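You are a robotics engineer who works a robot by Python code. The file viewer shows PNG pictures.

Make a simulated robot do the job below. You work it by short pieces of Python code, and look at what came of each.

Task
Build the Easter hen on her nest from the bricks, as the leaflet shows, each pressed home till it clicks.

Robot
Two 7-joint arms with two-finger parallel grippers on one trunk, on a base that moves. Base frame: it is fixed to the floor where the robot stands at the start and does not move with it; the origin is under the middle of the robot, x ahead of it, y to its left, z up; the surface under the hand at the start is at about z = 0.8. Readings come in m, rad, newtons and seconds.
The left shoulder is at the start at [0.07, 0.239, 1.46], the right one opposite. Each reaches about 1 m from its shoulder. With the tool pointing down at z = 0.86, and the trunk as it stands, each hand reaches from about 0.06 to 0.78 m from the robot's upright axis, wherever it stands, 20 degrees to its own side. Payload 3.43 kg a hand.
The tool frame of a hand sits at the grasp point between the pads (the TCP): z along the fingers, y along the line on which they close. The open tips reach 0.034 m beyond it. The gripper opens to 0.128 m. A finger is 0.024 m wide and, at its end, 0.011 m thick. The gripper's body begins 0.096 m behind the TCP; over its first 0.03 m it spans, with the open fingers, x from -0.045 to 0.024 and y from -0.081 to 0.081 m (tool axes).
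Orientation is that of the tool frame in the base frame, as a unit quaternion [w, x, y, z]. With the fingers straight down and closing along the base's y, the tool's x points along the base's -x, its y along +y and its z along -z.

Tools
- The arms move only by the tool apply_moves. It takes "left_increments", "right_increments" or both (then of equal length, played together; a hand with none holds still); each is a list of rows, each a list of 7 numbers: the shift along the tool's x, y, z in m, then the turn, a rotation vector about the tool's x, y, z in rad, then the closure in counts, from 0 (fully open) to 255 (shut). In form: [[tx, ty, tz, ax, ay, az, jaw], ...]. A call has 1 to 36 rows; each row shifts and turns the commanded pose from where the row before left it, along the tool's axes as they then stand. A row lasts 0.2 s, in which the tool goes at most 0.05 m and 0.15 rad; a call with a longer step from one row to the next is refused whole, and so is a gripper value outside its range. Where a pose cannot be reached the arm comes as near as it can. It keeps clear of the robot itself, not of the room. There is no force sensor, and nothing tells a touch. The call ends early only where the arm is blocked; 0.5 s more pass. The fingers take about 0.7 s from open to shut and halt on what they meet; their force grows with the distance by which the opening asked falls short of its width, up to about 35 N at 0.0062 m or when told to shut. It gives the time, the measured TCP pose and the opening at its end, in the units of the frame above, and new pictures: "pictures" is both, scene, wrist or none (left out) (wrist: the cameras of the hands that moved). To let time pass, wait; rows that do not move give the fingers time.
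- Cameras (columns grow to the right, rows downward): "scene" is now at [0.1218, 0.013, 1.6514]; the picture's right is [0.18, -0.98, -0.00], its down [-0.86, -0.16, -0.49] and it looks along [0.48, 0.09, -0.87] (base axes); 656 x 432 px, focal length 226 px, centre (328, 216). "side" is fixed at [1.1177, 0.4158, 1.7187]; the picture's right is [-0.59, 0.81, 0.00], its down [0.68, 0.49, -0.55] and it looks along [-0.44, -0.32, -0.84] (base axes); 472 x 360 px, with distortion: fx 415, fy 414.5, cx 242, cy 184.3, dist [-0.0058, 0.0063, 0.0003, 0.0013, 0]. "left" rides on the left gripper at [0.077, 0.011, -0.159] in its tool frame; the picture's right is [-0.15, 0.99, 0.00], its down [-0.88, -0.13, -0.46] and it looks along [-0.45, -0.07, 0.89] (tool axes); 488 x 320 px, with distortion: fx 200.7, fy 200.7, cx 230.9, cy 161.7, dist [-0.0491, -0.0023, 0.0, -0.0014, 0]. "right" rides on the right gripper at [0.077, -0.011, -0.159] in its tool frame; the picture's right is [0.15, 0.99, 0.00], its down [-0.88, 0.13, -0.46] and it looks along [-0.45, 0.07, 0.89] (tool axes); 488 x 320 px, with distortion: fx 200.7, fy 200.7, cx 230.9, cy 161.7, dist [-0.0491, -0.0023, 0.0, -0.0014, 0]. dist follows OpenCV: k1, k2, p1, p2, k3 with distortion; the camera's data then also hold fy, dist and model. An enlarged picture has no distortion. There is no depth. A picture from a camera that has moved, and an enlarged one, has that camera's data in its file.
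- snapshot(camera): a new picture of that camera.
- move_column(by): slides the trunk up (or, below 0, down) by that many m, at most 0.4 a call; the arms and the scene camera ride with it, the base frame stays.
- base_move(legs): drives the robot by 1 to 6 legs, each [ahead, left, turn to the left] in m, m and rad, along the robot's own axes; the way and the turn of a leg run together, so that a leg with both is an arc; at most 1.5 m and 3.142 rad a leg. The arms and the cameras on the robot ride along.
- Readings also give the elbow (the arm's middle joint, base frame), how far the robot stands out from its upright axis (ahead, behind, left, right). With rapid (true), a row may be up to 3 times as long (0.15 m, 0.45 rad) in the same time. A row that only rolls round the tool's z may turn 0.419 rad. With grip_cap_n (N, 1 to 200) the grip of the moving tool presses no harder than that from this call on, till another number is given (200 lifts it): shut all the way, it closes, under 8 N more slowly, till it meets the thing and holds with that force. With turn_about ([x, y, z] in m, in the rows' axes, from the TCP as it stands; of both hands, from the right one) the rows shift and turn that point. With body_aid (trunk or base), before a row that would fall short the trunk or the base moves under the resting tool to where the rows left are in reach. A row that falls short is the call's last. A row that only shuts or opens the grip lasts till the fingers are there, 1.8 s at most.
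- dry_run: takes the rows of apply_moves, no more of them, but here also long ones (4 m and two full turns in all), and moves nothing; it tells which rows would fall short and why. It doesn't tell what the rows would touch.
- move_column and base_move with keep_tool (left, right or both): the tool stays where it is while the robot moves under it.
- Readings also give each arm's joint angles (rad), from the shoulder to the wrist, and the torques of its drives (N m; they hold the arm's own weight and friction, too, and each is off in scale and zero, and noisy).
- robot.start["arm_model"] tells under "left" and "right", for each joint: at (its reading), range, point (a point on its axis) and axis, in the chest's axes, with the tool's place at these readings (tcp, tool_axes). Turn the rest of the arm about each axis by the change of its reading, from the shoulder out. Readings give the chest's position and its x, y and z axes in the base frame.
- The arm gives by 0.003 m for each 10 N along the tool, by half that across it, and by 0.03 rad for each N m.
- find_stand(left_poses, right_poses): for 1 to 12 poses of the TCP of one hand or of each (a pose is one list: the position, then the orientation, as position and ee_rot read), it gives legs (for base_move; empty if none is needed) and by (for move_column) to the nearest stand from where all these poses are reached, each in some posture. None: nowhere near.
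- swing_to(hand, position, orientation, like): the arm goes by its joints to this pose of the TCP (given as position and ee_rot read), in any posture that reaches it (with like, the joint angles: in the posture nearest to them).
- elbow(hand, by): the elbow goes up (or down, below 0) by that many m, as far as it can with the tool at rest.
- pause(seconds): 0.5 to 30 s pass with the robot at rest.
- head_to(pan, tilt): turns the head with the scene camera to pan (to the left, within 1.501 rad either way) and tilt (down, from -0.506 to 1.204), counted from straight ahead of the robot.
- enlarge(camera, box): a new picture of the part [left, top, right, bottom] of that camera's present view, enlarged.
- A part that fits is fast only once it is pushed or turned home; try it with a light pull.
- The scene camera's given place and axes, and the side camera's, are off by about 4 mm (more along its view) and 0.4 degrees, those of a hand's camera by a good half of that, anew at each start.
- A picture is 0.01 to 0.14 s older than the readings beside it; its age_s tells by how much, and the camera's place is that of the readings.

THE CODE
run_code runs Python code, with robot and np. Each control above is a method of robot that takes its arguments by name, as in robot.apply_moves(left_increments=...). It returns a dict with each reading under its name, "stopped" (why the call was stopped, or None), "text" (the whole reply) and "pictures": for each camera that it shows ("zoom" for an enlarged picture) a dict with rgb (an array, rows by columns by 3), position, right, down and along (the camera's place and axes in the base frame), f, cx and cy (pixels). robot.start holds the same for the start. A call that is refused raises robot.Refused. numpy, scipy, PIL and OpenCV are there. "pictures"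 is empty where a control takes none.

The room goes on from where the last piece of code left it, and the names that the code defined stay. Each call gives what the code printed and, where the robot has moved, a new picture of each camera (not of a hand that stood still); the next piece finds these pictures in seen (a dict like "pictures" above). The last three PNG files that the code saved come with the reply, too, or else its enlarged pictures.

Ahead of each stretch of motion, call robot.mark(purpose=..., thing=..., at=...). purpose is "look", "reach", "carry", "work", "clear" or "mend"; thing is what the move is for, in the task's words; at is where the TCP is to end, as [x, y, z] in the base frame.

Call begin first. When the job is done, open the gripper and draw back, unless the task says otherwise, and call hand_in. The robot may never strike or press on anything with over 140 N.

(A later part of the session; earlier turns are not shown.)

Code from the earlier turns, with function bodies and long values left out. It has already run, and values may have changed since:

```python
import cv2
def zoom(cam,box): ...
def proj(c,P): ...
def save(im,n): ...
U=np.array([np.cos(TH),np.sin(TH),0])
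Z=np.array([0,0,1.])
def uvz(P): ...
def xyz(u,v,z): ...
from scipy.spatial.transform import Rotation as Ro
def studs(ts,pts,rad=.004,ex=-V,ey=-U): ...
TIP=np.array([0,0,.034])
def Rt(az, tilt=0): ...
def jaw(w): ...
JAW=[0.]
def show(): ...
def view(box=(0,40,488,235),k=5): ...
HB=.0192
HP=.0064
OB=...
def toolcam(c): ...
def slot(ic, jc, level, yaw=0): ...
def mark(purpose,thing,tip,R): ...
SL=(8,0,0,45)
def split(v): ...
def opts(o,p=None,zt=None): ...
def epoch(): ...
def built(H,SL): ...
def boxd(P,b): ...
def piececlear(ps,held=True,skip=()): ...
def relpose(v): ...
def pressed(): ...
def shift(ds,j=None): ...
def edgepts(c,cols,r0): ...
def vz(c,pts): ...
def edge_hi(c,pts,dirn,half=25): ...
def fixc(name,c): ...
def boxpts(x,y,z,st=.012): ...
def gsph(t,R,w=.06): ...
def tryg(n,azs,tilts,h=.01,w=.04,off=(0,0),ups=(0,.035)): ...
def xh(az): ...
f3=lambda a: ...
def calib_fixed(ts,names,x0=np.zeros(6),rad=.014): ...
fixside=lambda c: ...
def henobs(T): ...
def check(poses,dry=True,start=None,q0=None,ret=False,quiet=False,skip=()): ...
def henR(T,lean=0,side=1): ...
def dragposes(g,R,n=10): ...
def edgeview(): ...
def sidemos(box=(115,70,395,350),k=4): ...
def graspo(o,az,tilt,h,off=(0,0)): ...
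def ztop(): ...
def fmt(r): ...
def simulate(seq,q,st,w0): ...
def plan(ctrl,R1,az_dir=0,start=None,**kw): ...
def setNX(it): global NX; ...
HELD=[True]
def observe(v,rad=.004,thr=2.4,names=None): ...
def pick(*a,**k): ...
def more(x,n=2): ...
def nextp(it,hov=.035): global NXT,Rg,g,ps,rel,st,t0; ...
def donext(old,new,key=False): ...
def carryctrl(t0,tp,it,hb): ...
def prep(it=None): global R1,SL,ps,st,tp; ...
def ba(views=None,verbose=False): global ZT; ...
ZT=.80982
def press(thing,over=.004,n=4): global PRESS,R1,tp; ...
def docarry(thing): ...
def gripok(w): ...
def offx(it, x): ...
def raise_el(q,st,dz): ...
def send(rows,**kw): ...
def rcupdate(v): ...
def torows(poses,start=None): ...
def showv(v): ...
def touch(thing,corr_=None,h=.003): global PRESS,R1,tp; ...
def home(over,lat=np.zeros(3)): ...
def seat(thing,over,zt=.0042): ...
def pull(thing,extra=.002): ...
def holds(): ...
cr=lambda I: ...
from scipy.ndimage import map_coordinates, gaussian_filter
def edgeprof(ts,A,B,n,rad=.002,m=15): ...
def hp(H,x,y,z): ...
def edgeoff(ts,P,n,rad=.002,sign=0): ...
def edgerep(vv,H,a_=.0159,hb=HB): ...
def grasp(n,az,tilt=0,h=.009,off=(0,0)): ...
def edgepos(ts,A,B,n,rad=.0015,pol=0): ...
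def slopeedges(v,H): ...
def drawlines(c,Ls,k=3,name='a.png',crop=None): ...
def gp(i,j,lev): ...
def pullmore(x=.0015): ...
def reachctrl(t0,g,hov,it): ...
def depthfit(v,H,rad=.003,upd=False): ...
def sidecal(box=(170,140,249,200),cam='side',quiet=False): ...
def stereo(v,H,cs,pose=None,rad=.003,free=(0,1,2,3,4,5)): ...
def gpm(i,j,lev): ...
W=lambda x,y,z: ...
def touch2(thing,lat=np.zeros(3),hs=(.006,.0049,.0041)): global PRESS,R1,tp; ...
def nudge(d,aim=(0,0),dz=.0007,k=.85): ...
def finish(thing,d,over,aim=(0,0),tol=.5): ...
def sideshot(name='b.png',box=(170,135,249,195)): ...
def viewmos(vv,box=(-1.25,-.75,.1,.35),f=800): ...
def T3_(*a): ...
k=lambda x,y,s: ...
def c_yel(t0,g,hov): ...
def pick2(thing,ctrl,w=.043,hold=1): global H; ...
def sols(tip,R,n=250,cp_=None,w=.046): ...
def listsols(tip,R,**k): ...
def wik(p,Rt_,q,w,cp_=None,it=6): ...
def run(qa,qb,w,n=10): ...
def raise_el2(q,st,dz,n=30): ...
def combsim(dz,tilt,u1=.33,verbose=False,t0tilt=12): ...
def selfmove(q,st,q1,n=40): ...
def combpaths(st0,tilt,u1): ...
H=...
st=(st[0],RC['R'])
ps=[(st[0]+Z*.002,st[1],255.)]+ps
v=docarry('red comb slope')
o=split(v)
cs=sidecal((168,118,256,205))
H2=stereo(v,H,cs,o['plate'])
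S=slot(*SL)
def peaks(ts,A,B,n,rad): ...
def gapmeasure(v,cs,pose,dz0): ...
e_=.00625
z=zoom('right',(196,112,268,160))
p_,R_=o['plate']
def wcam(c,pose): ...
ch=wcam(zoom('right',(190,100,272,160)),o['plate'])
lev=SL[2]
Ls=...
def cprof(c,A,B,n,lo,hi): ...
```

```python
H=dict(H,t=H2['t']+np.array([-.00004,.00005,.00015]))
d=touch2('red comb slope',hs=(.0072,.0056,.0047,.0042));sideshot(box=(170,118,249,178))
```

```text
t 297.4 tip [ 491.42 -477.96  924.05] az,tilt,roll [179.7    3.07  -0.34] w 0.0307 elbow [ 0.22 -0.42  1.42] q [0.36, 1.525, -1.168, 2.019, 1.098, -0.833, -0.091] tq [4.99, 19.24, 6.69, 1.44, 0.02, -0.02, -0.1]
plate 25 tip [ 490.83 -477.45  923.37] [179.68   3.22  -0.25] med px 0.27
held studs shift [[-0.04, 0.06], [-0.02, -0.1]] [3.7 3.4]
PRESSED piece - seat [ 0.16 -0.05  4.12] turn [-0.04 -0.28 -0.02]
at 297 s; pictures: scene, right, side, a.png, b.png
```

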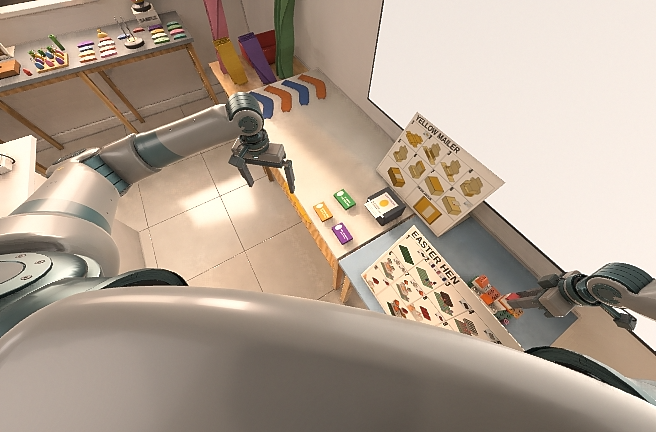

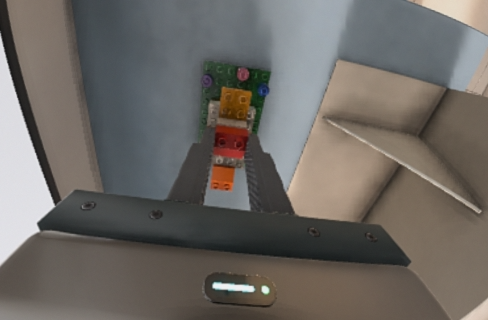

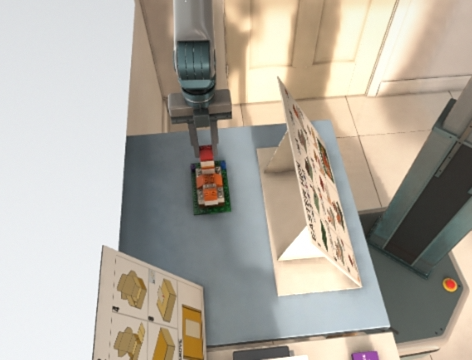

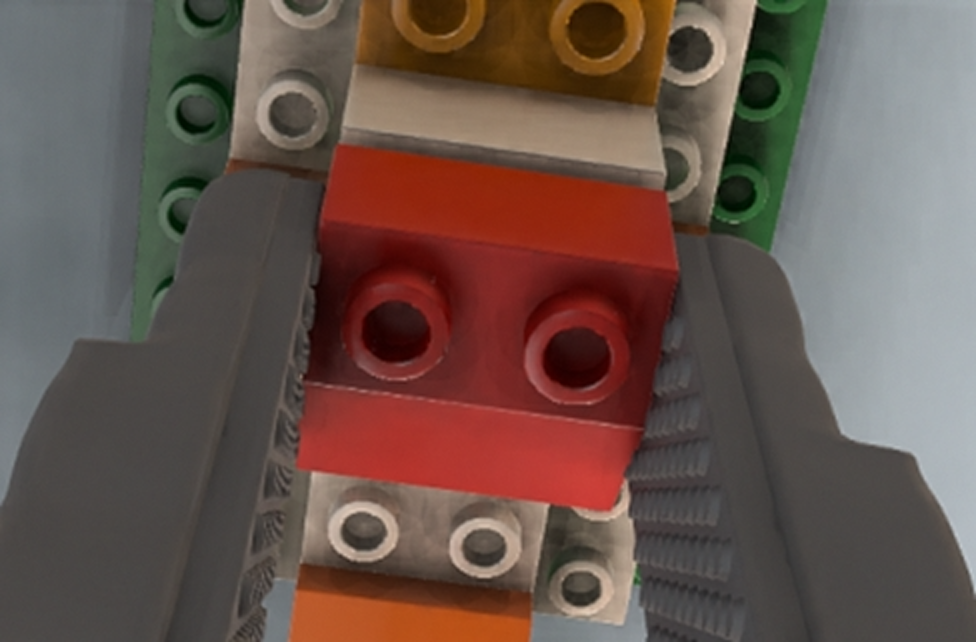

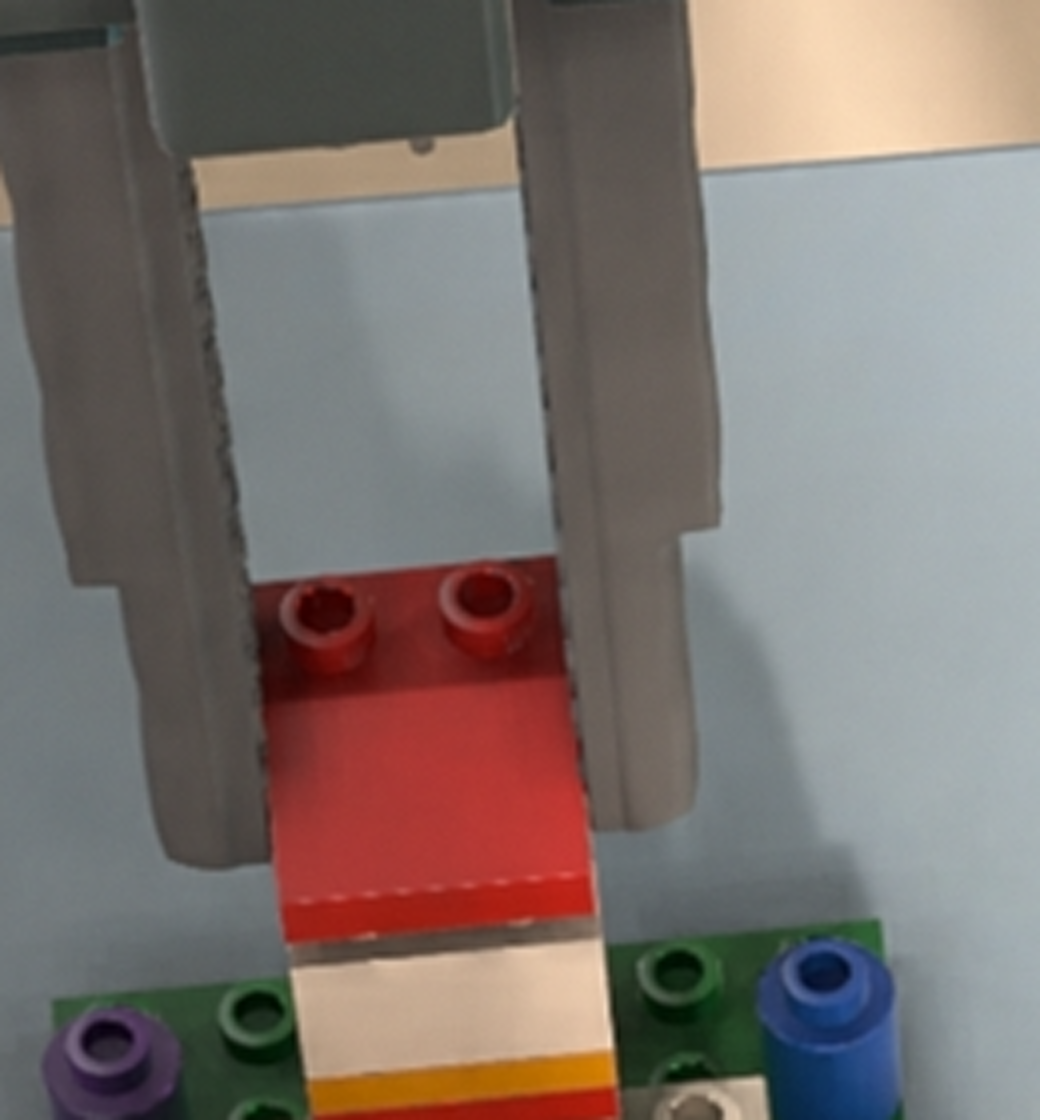

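```python
d=finish('red comb slope',d,.008,(0,.05));sideshot(box=(170,125,249,185))
```

```text
t 298.7 tip [ 490.5  -477.02  920.85] az,tilt,roll [179.7    3.13  -0.49] w 0.0307 elbow [ 0.23 -0.42  1.41] q [0.354, 1.513, -1.168, 2.005, 1.089, -0.827, -0.091] tq [2.14, 14.02, 3.48, 0.47, 0.1, 0.11, -0.1]
plate 26 tip [ 490.77 -477.24  919.02] [179.7    3.22  -0.47] med px 0.24
held studs shift [[-0.03, 0.06], [-0.03, -0.1]] [3.9 3.4]
PRESSED piece - seat [ 0.1   0.15 -0.23] turn [-0.27 -0.27 -0.  ]
t 299.6 tip [ 490.8  -476.56  923.65] az,tilt,roll [179.81   3.04  -0.09] w 0.0307 elbow [ 0.23 -0.42  1.42] q [0.356, 1.522, -1.164, 2.016, 1.096, -0.833, -0.091] tq [6.09, 20.38, 7.35, 2.26, -0.09, 0.06, -0.03]
plate 18 tip [ 490.78 -477.22  919.02] [179.74   3.26  -0.45] med px 0.26
held studs shift [[-0.03, 0.06], [-0.02, -0.1]] [3.8 3.5]
PULL: hand rose (mm) against {'plate': -0.0, 'read': 3.35}
holds True
at 300 s; pictures: scene, side, a.png, b.png
```

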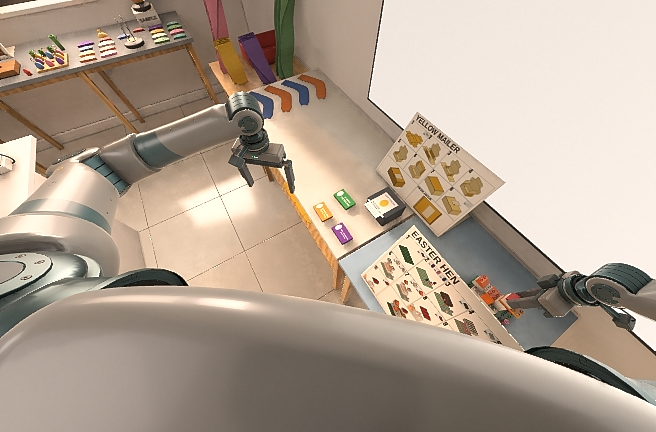

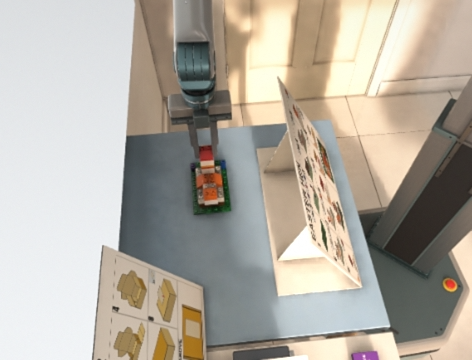

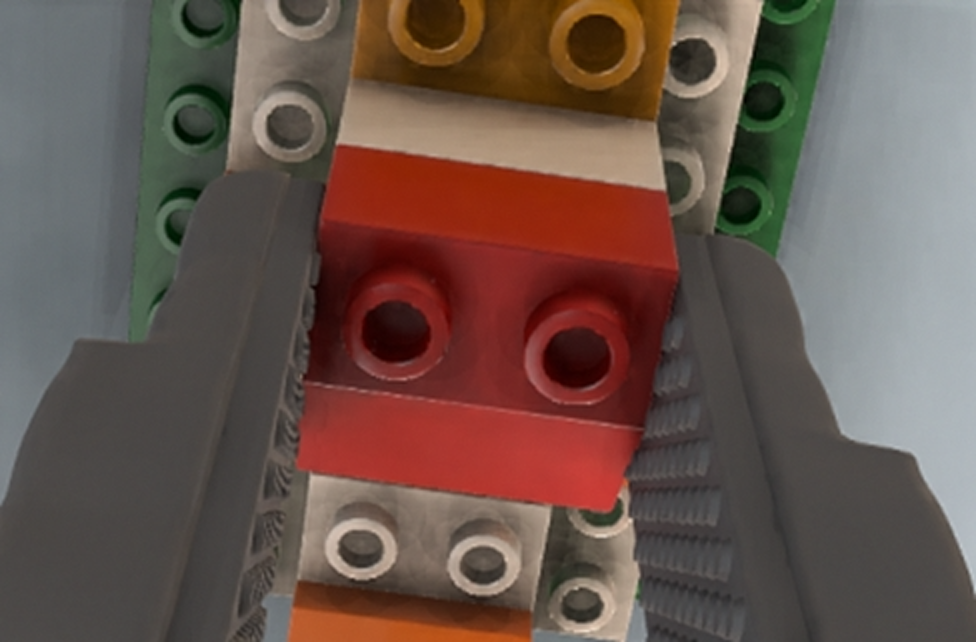

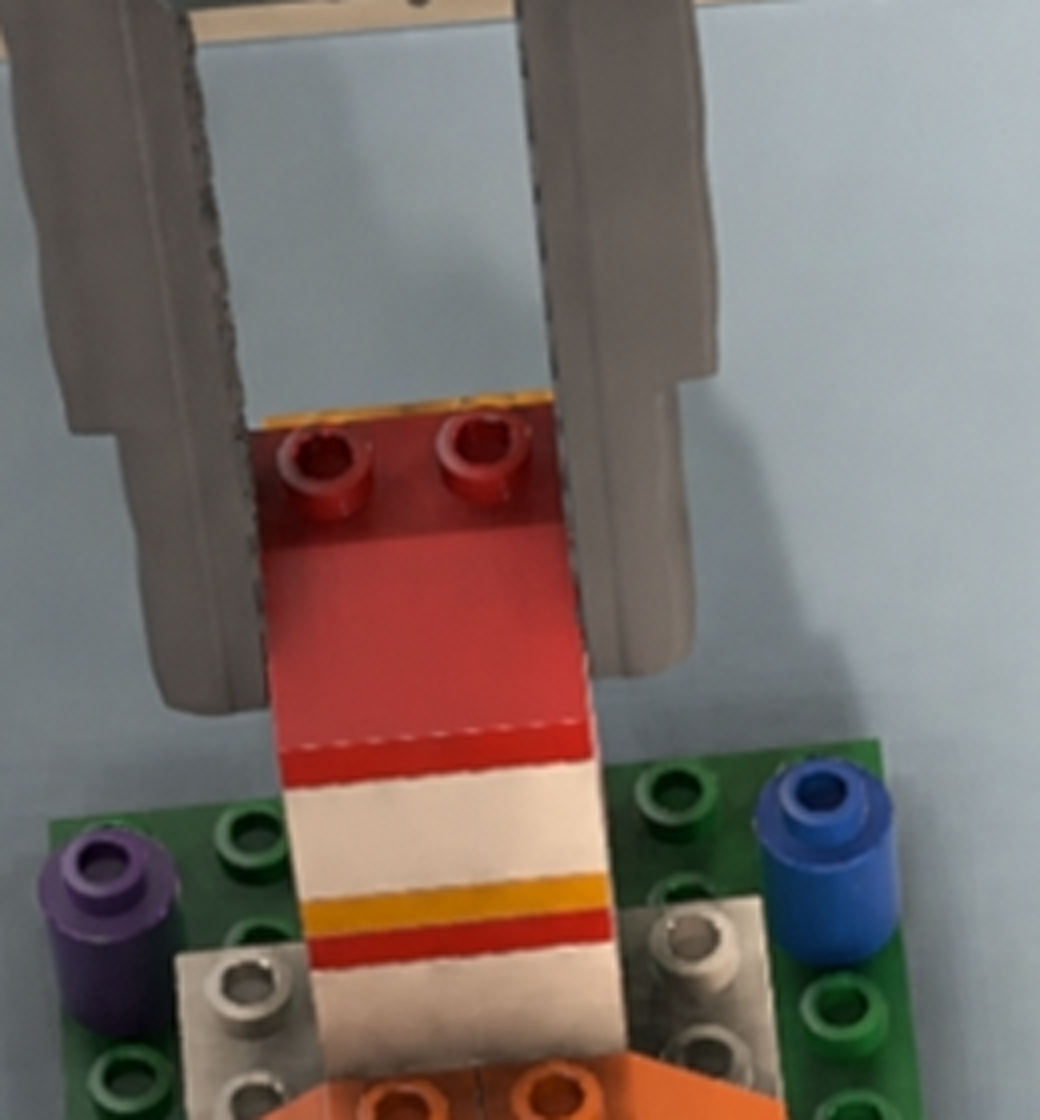

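```python
st=PRESS['o']['plate'];t0=st[0]+st[1]@TIP;dn=.0027;j=JAW[0];JAW[0]=jaw(.044);HELD[0]=False
end=xyz(.385,-.485,1.01);Re=Rt(179.7,3)
ps=plan([t0+Z*.02,t0+Z*.065,end],Re,w=.11,start=st,jw=(.2,.9),v=.035);JAW[0]=j
r=check(ps,quiet=True);print(fmt(r),r['clear'],r['margin'])
assert r['ok']
mark('clear','red comb slope',end,Re)
send(shift([-Z*dn])+shift([Z*0],jaw(.044)));epoch();built(H,SL)
send(torows(ps,st));show()
z=zoom('side',(165,125,255,225));save(cv2.resize(z['rgb'],None,fx=3,fy=3,interpolation=cv2.INTER_CUBIC),'a.png')
z=zoom('scene',(450,258,560,331));save(cv2.resize(z['rgb'],None,fx=2.2,fy=2.2,interpolation=cv2.INTER_CUBIC),'b.png')
z=zoom('right',(160,110,290,215));save(cv2.resize(z['rgb'],None,fx=3,fy=3,interpolation=cv2.INTER_CUBIC),'c.png')
```

```text
ok  mg 0.41 q6 0.62 step 0.09 {} elb [ 0.19 -0.38  1.55] q [ 0.3  1.9 -1.2  2.1  1.4 -0.6 -0.4] {} [1.49 0.71 1.32 0.41 1.47 1.14 2.61]
t 302.3 tip [ 386.3  -484.14 1012.73] az,tilt,roll [179.82   2.36   0.06] w 0.11 elbow [ 0.19 -0.38  1.55] q [0.379, 1.855, -1.274, 2.08, 1.377, -0.639, -0.384] tq [1.6, 20.66, 6.03, 0.23, -0.16, -0.16, -0.02]
at 302 s; pictures: scene, right, side, a.png, b.png, c.png
```

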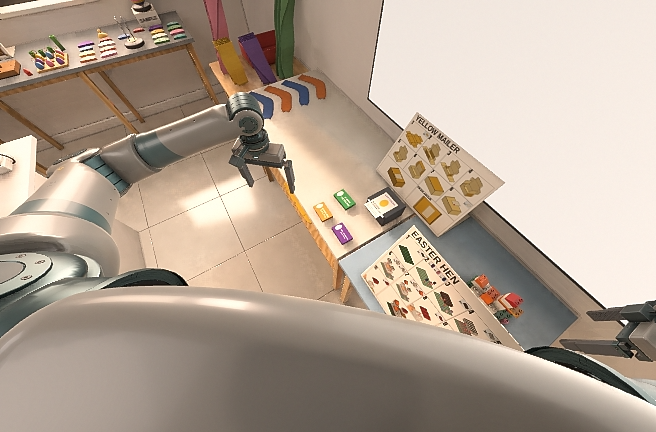

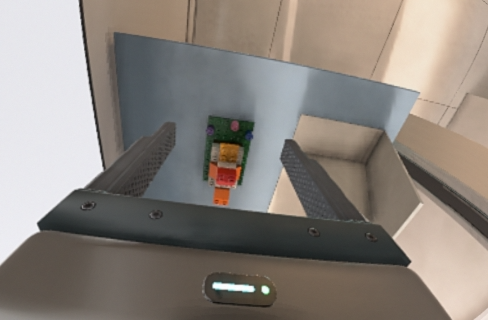

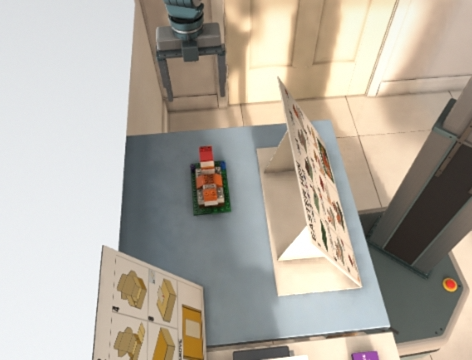

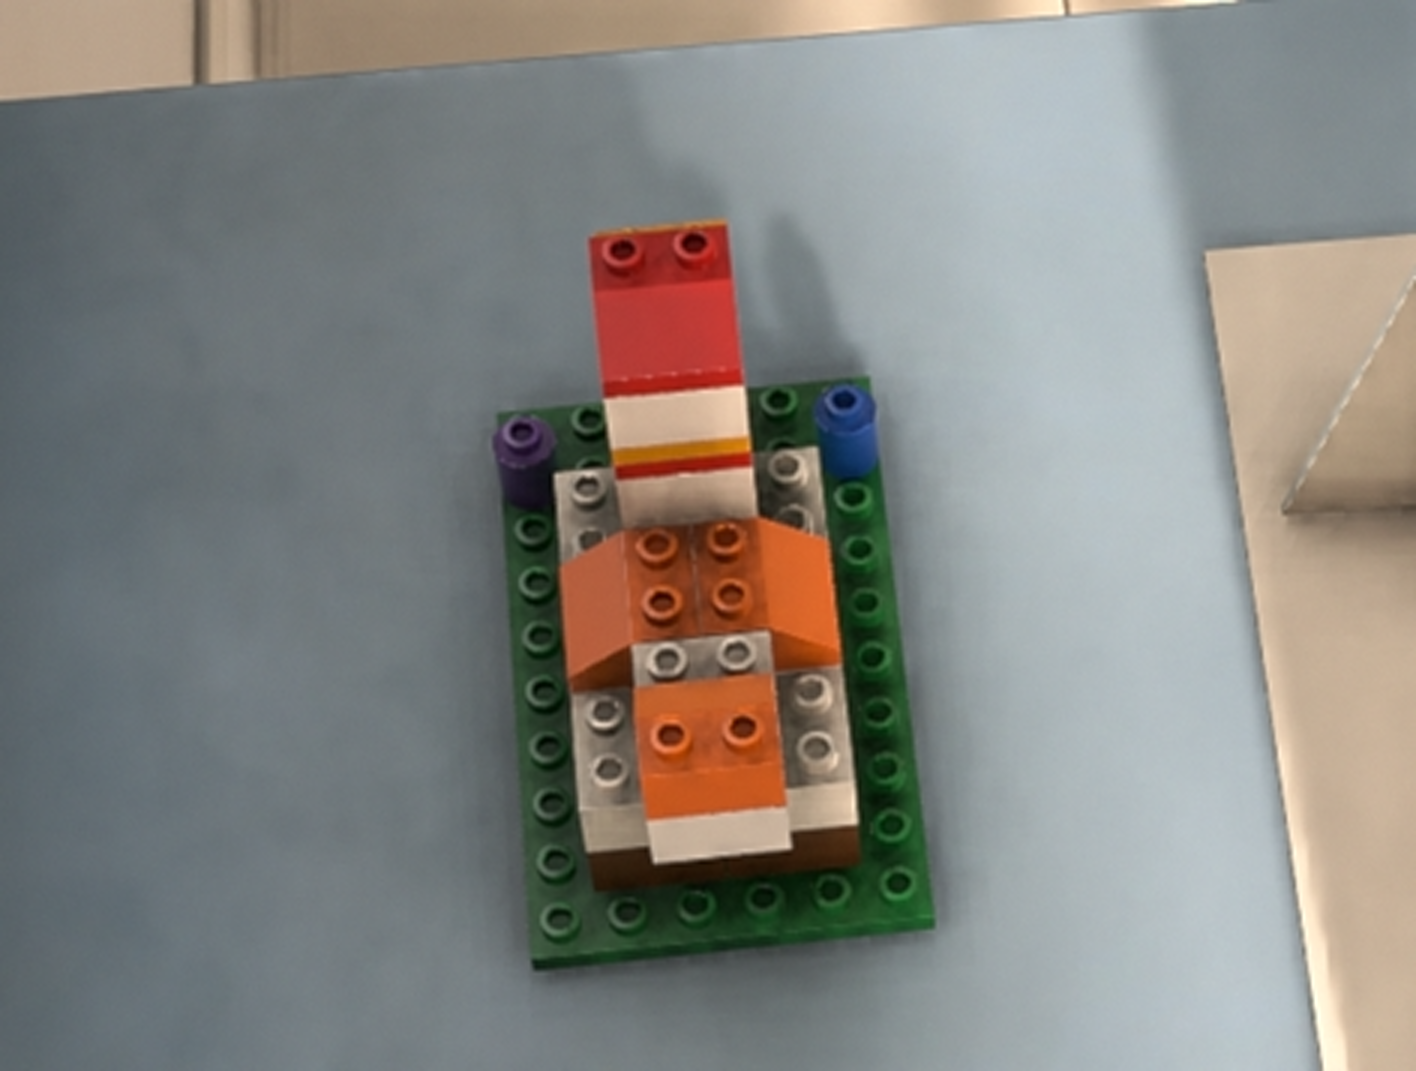

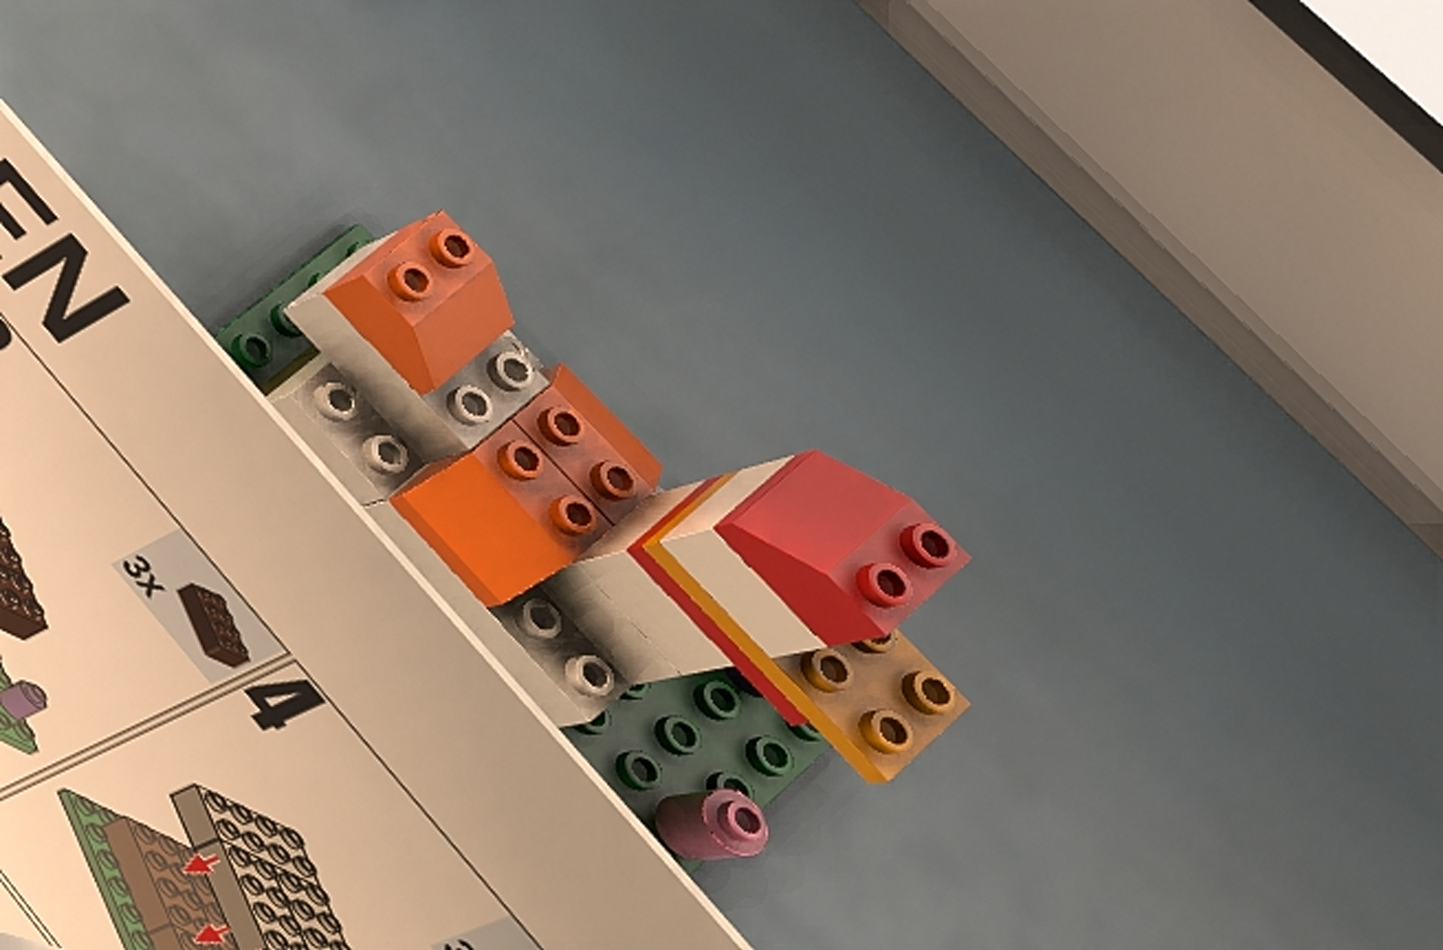

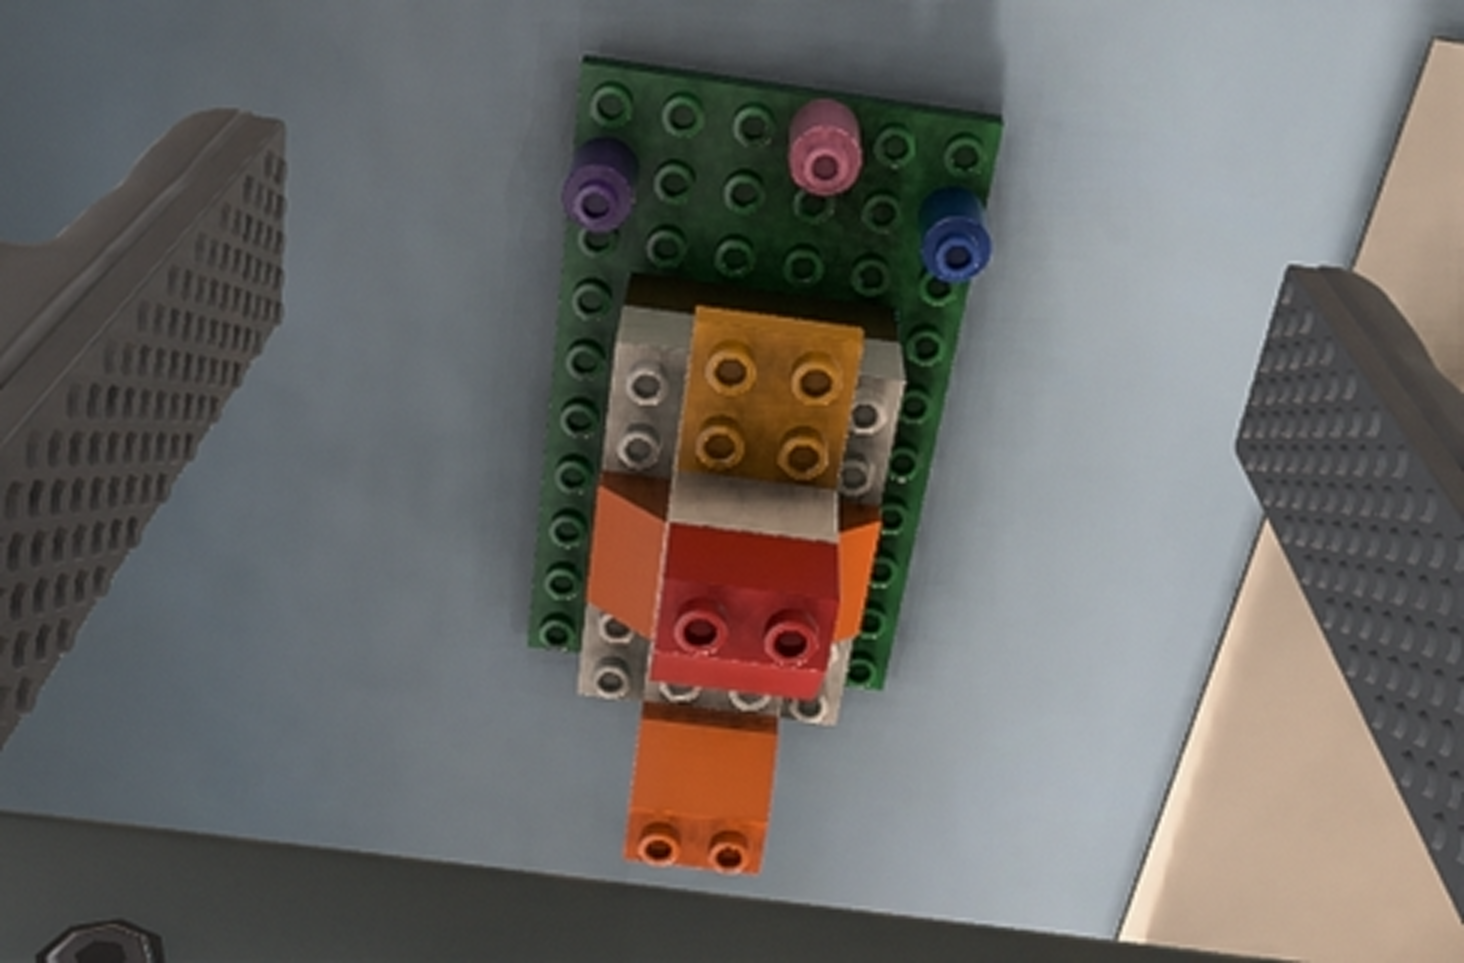

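```python
v=view((140,95,310,225),k=6);v['key']=False;observe(v,.004);ba();showv(v)
o_=OB['plate'];res={}
for ob,e in zip(v['obs'],v['err']):
    if ob[0]=='plate':res.setdefault(round(float(o_['hz'][ob[1]])*1000,1),[]).append(round(float(e)*.0004*.37*1000,2))
print('hand camera residuals (mm) by level',{k:(len(a),max(a)) for k,a in sorted(res.items())})
cs=sidecal((165,135,255,222));P=opts(o_)[o_['vis']];Q,s=studs([cs],P,.002);ok=s>2.4;res={}
for p,q_ in zip(P[ok],Q[ok]):res.setdefault(round(float(p[2]-ZT)*1000,1),[]).append(round(float(np.linalg.norm(q_-p))*1000,1))
print('side residuals',dict(sorted(res.items())))
s0=robot.start['pictures']['side']['rgb'];s1=robot.snapshot(camera='side')['pictures']['side']['rgb']
save(cv2.resize(np.hstack([s0,s1]),None,fx=1.7,fy=1.7,interpolation=cv2.INTER_CUBIC),'a.png')
save(cv2.resize((s0*.5+s1*.5).astype('uint8'),None,fx=2.5,fy=2.5,interpolation=cv2.INTER_CUBIC),'b.png')
z=zoom('scene',(462,266,530,326));save(cv2.resize(z['rgb'],None,fx=2.4,fy=2.4,interpolation=cv2.INTER_CUBIC),'c.png')
```

```text
view 124 43 plate 43 med 0.69 bad 0 d [ 0.01 -0.54  0.94 -1.92  0.25  0.16] plate ([509.16, -477.81], -0.14)
by camera: tip [ 386.31 -484.97 1011.05] az,tilt,roll [179.75   2.54   0.11]
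 turn vs commanded (deg) [ 0.18  0.06 -0.01]
hand camera residuals (mm) by level {0.0: (25, 0.23), 19.2: (3, 0.2), 38.4: (7, 0.22), 76.8: (2, 0.09), 89.6: (4, 0.12), 128.0: (2, 0.13)}
side cal 37 of 43 med 0.14
side residuals {0.0: [0.1, 0.0, 0.1, 0.2, 0.1, 0.1, 0.1, 0.1, 0.0, 0.1, 0.1, 0.1, 0.0, 0.1, 0.1, 2.2, 0.2, 0.2, 2.4], 19.2: [0.1, 0.1], 38.4: [0.1, 0.1, 0.1, 0.2, 0.2, 0.1], 57.6: [0.0, 0.1, 0.1, 0.1, 0.1, 0.0], 76.8: [0.4, 0.2], 89.6: [2.2, 2.0], 128.0: [0.2, 0.1]}
at 302 s; pictures: a.png, b.png, c.png
```

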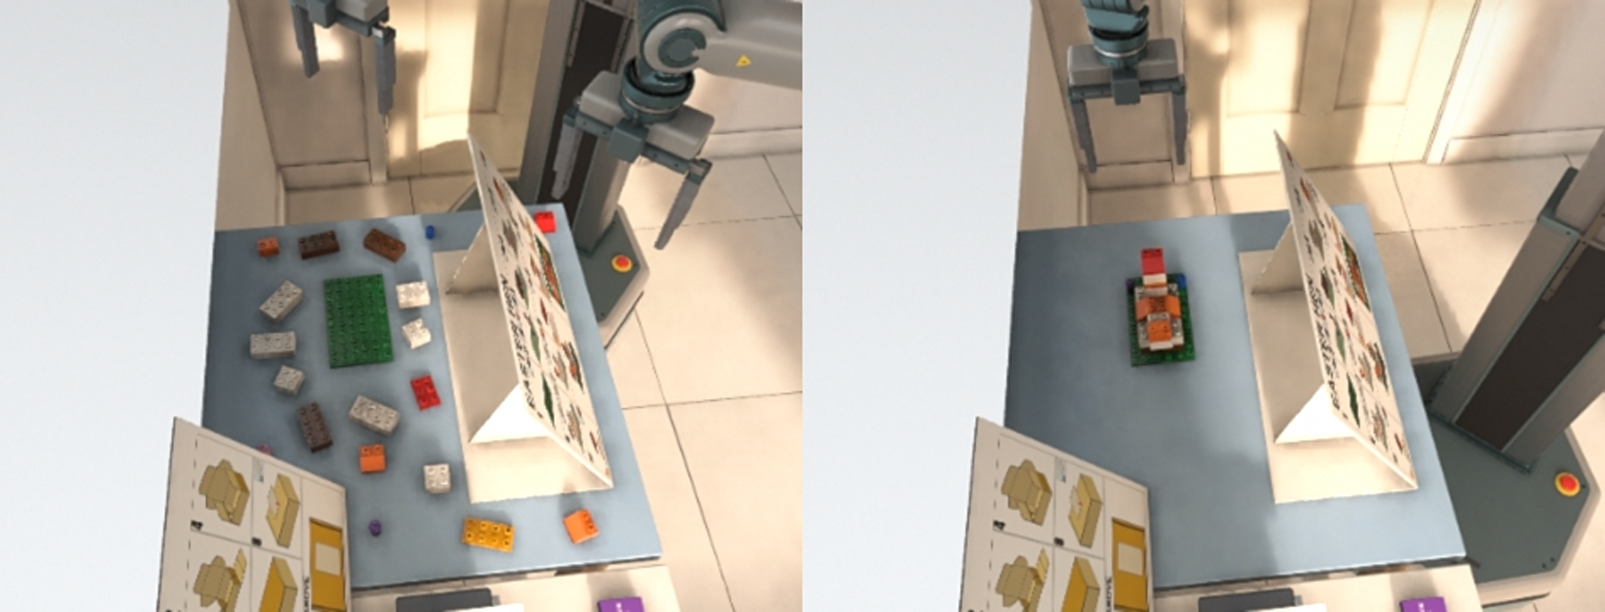

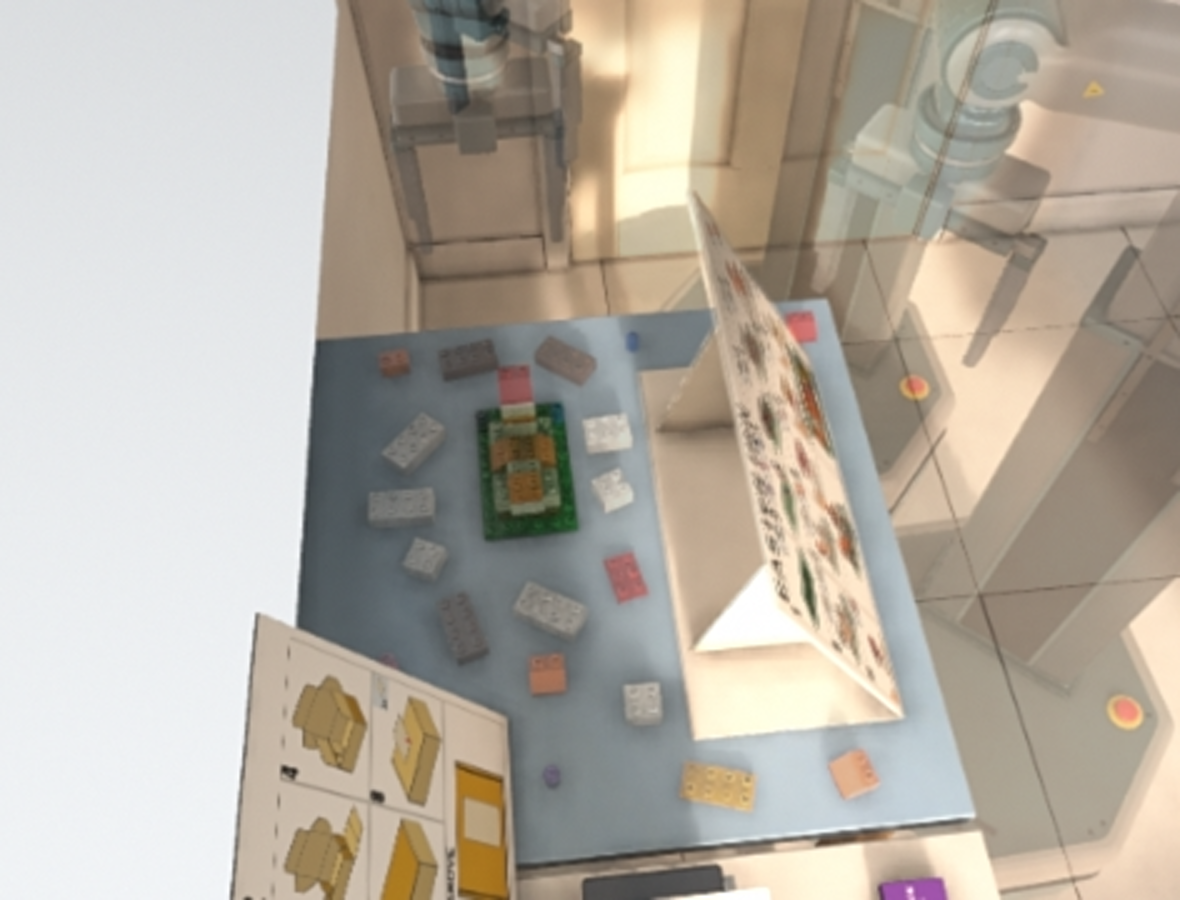

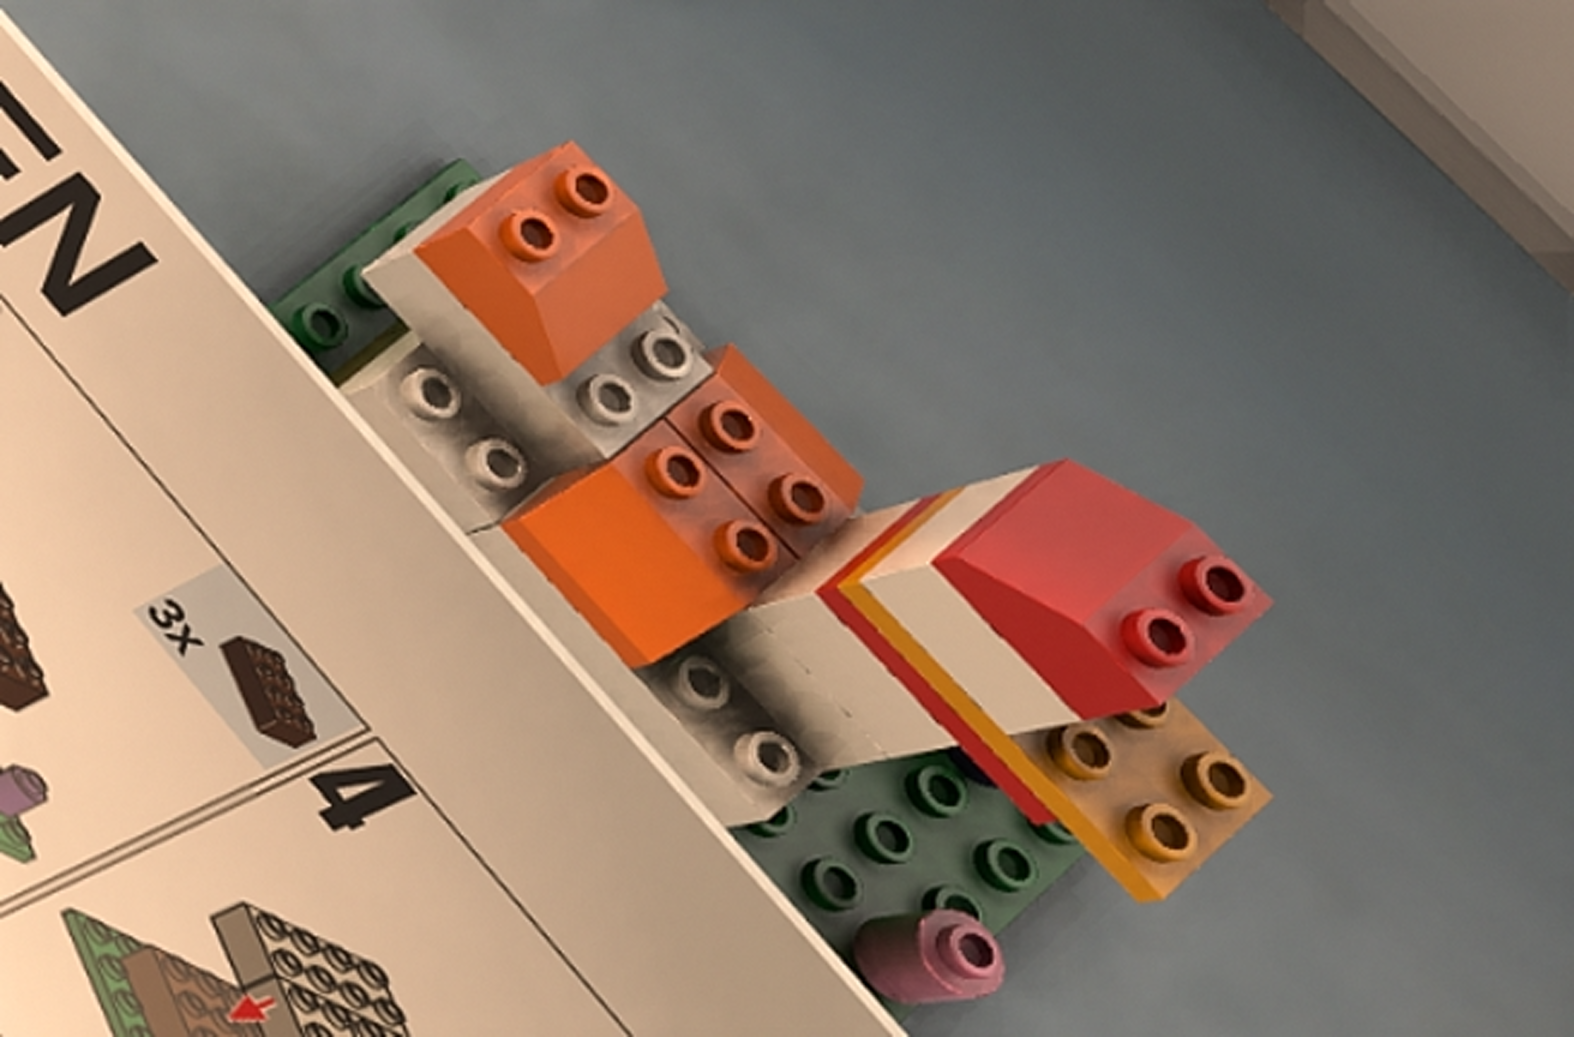

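Request:
hand_in()

```text
Handed in.
```

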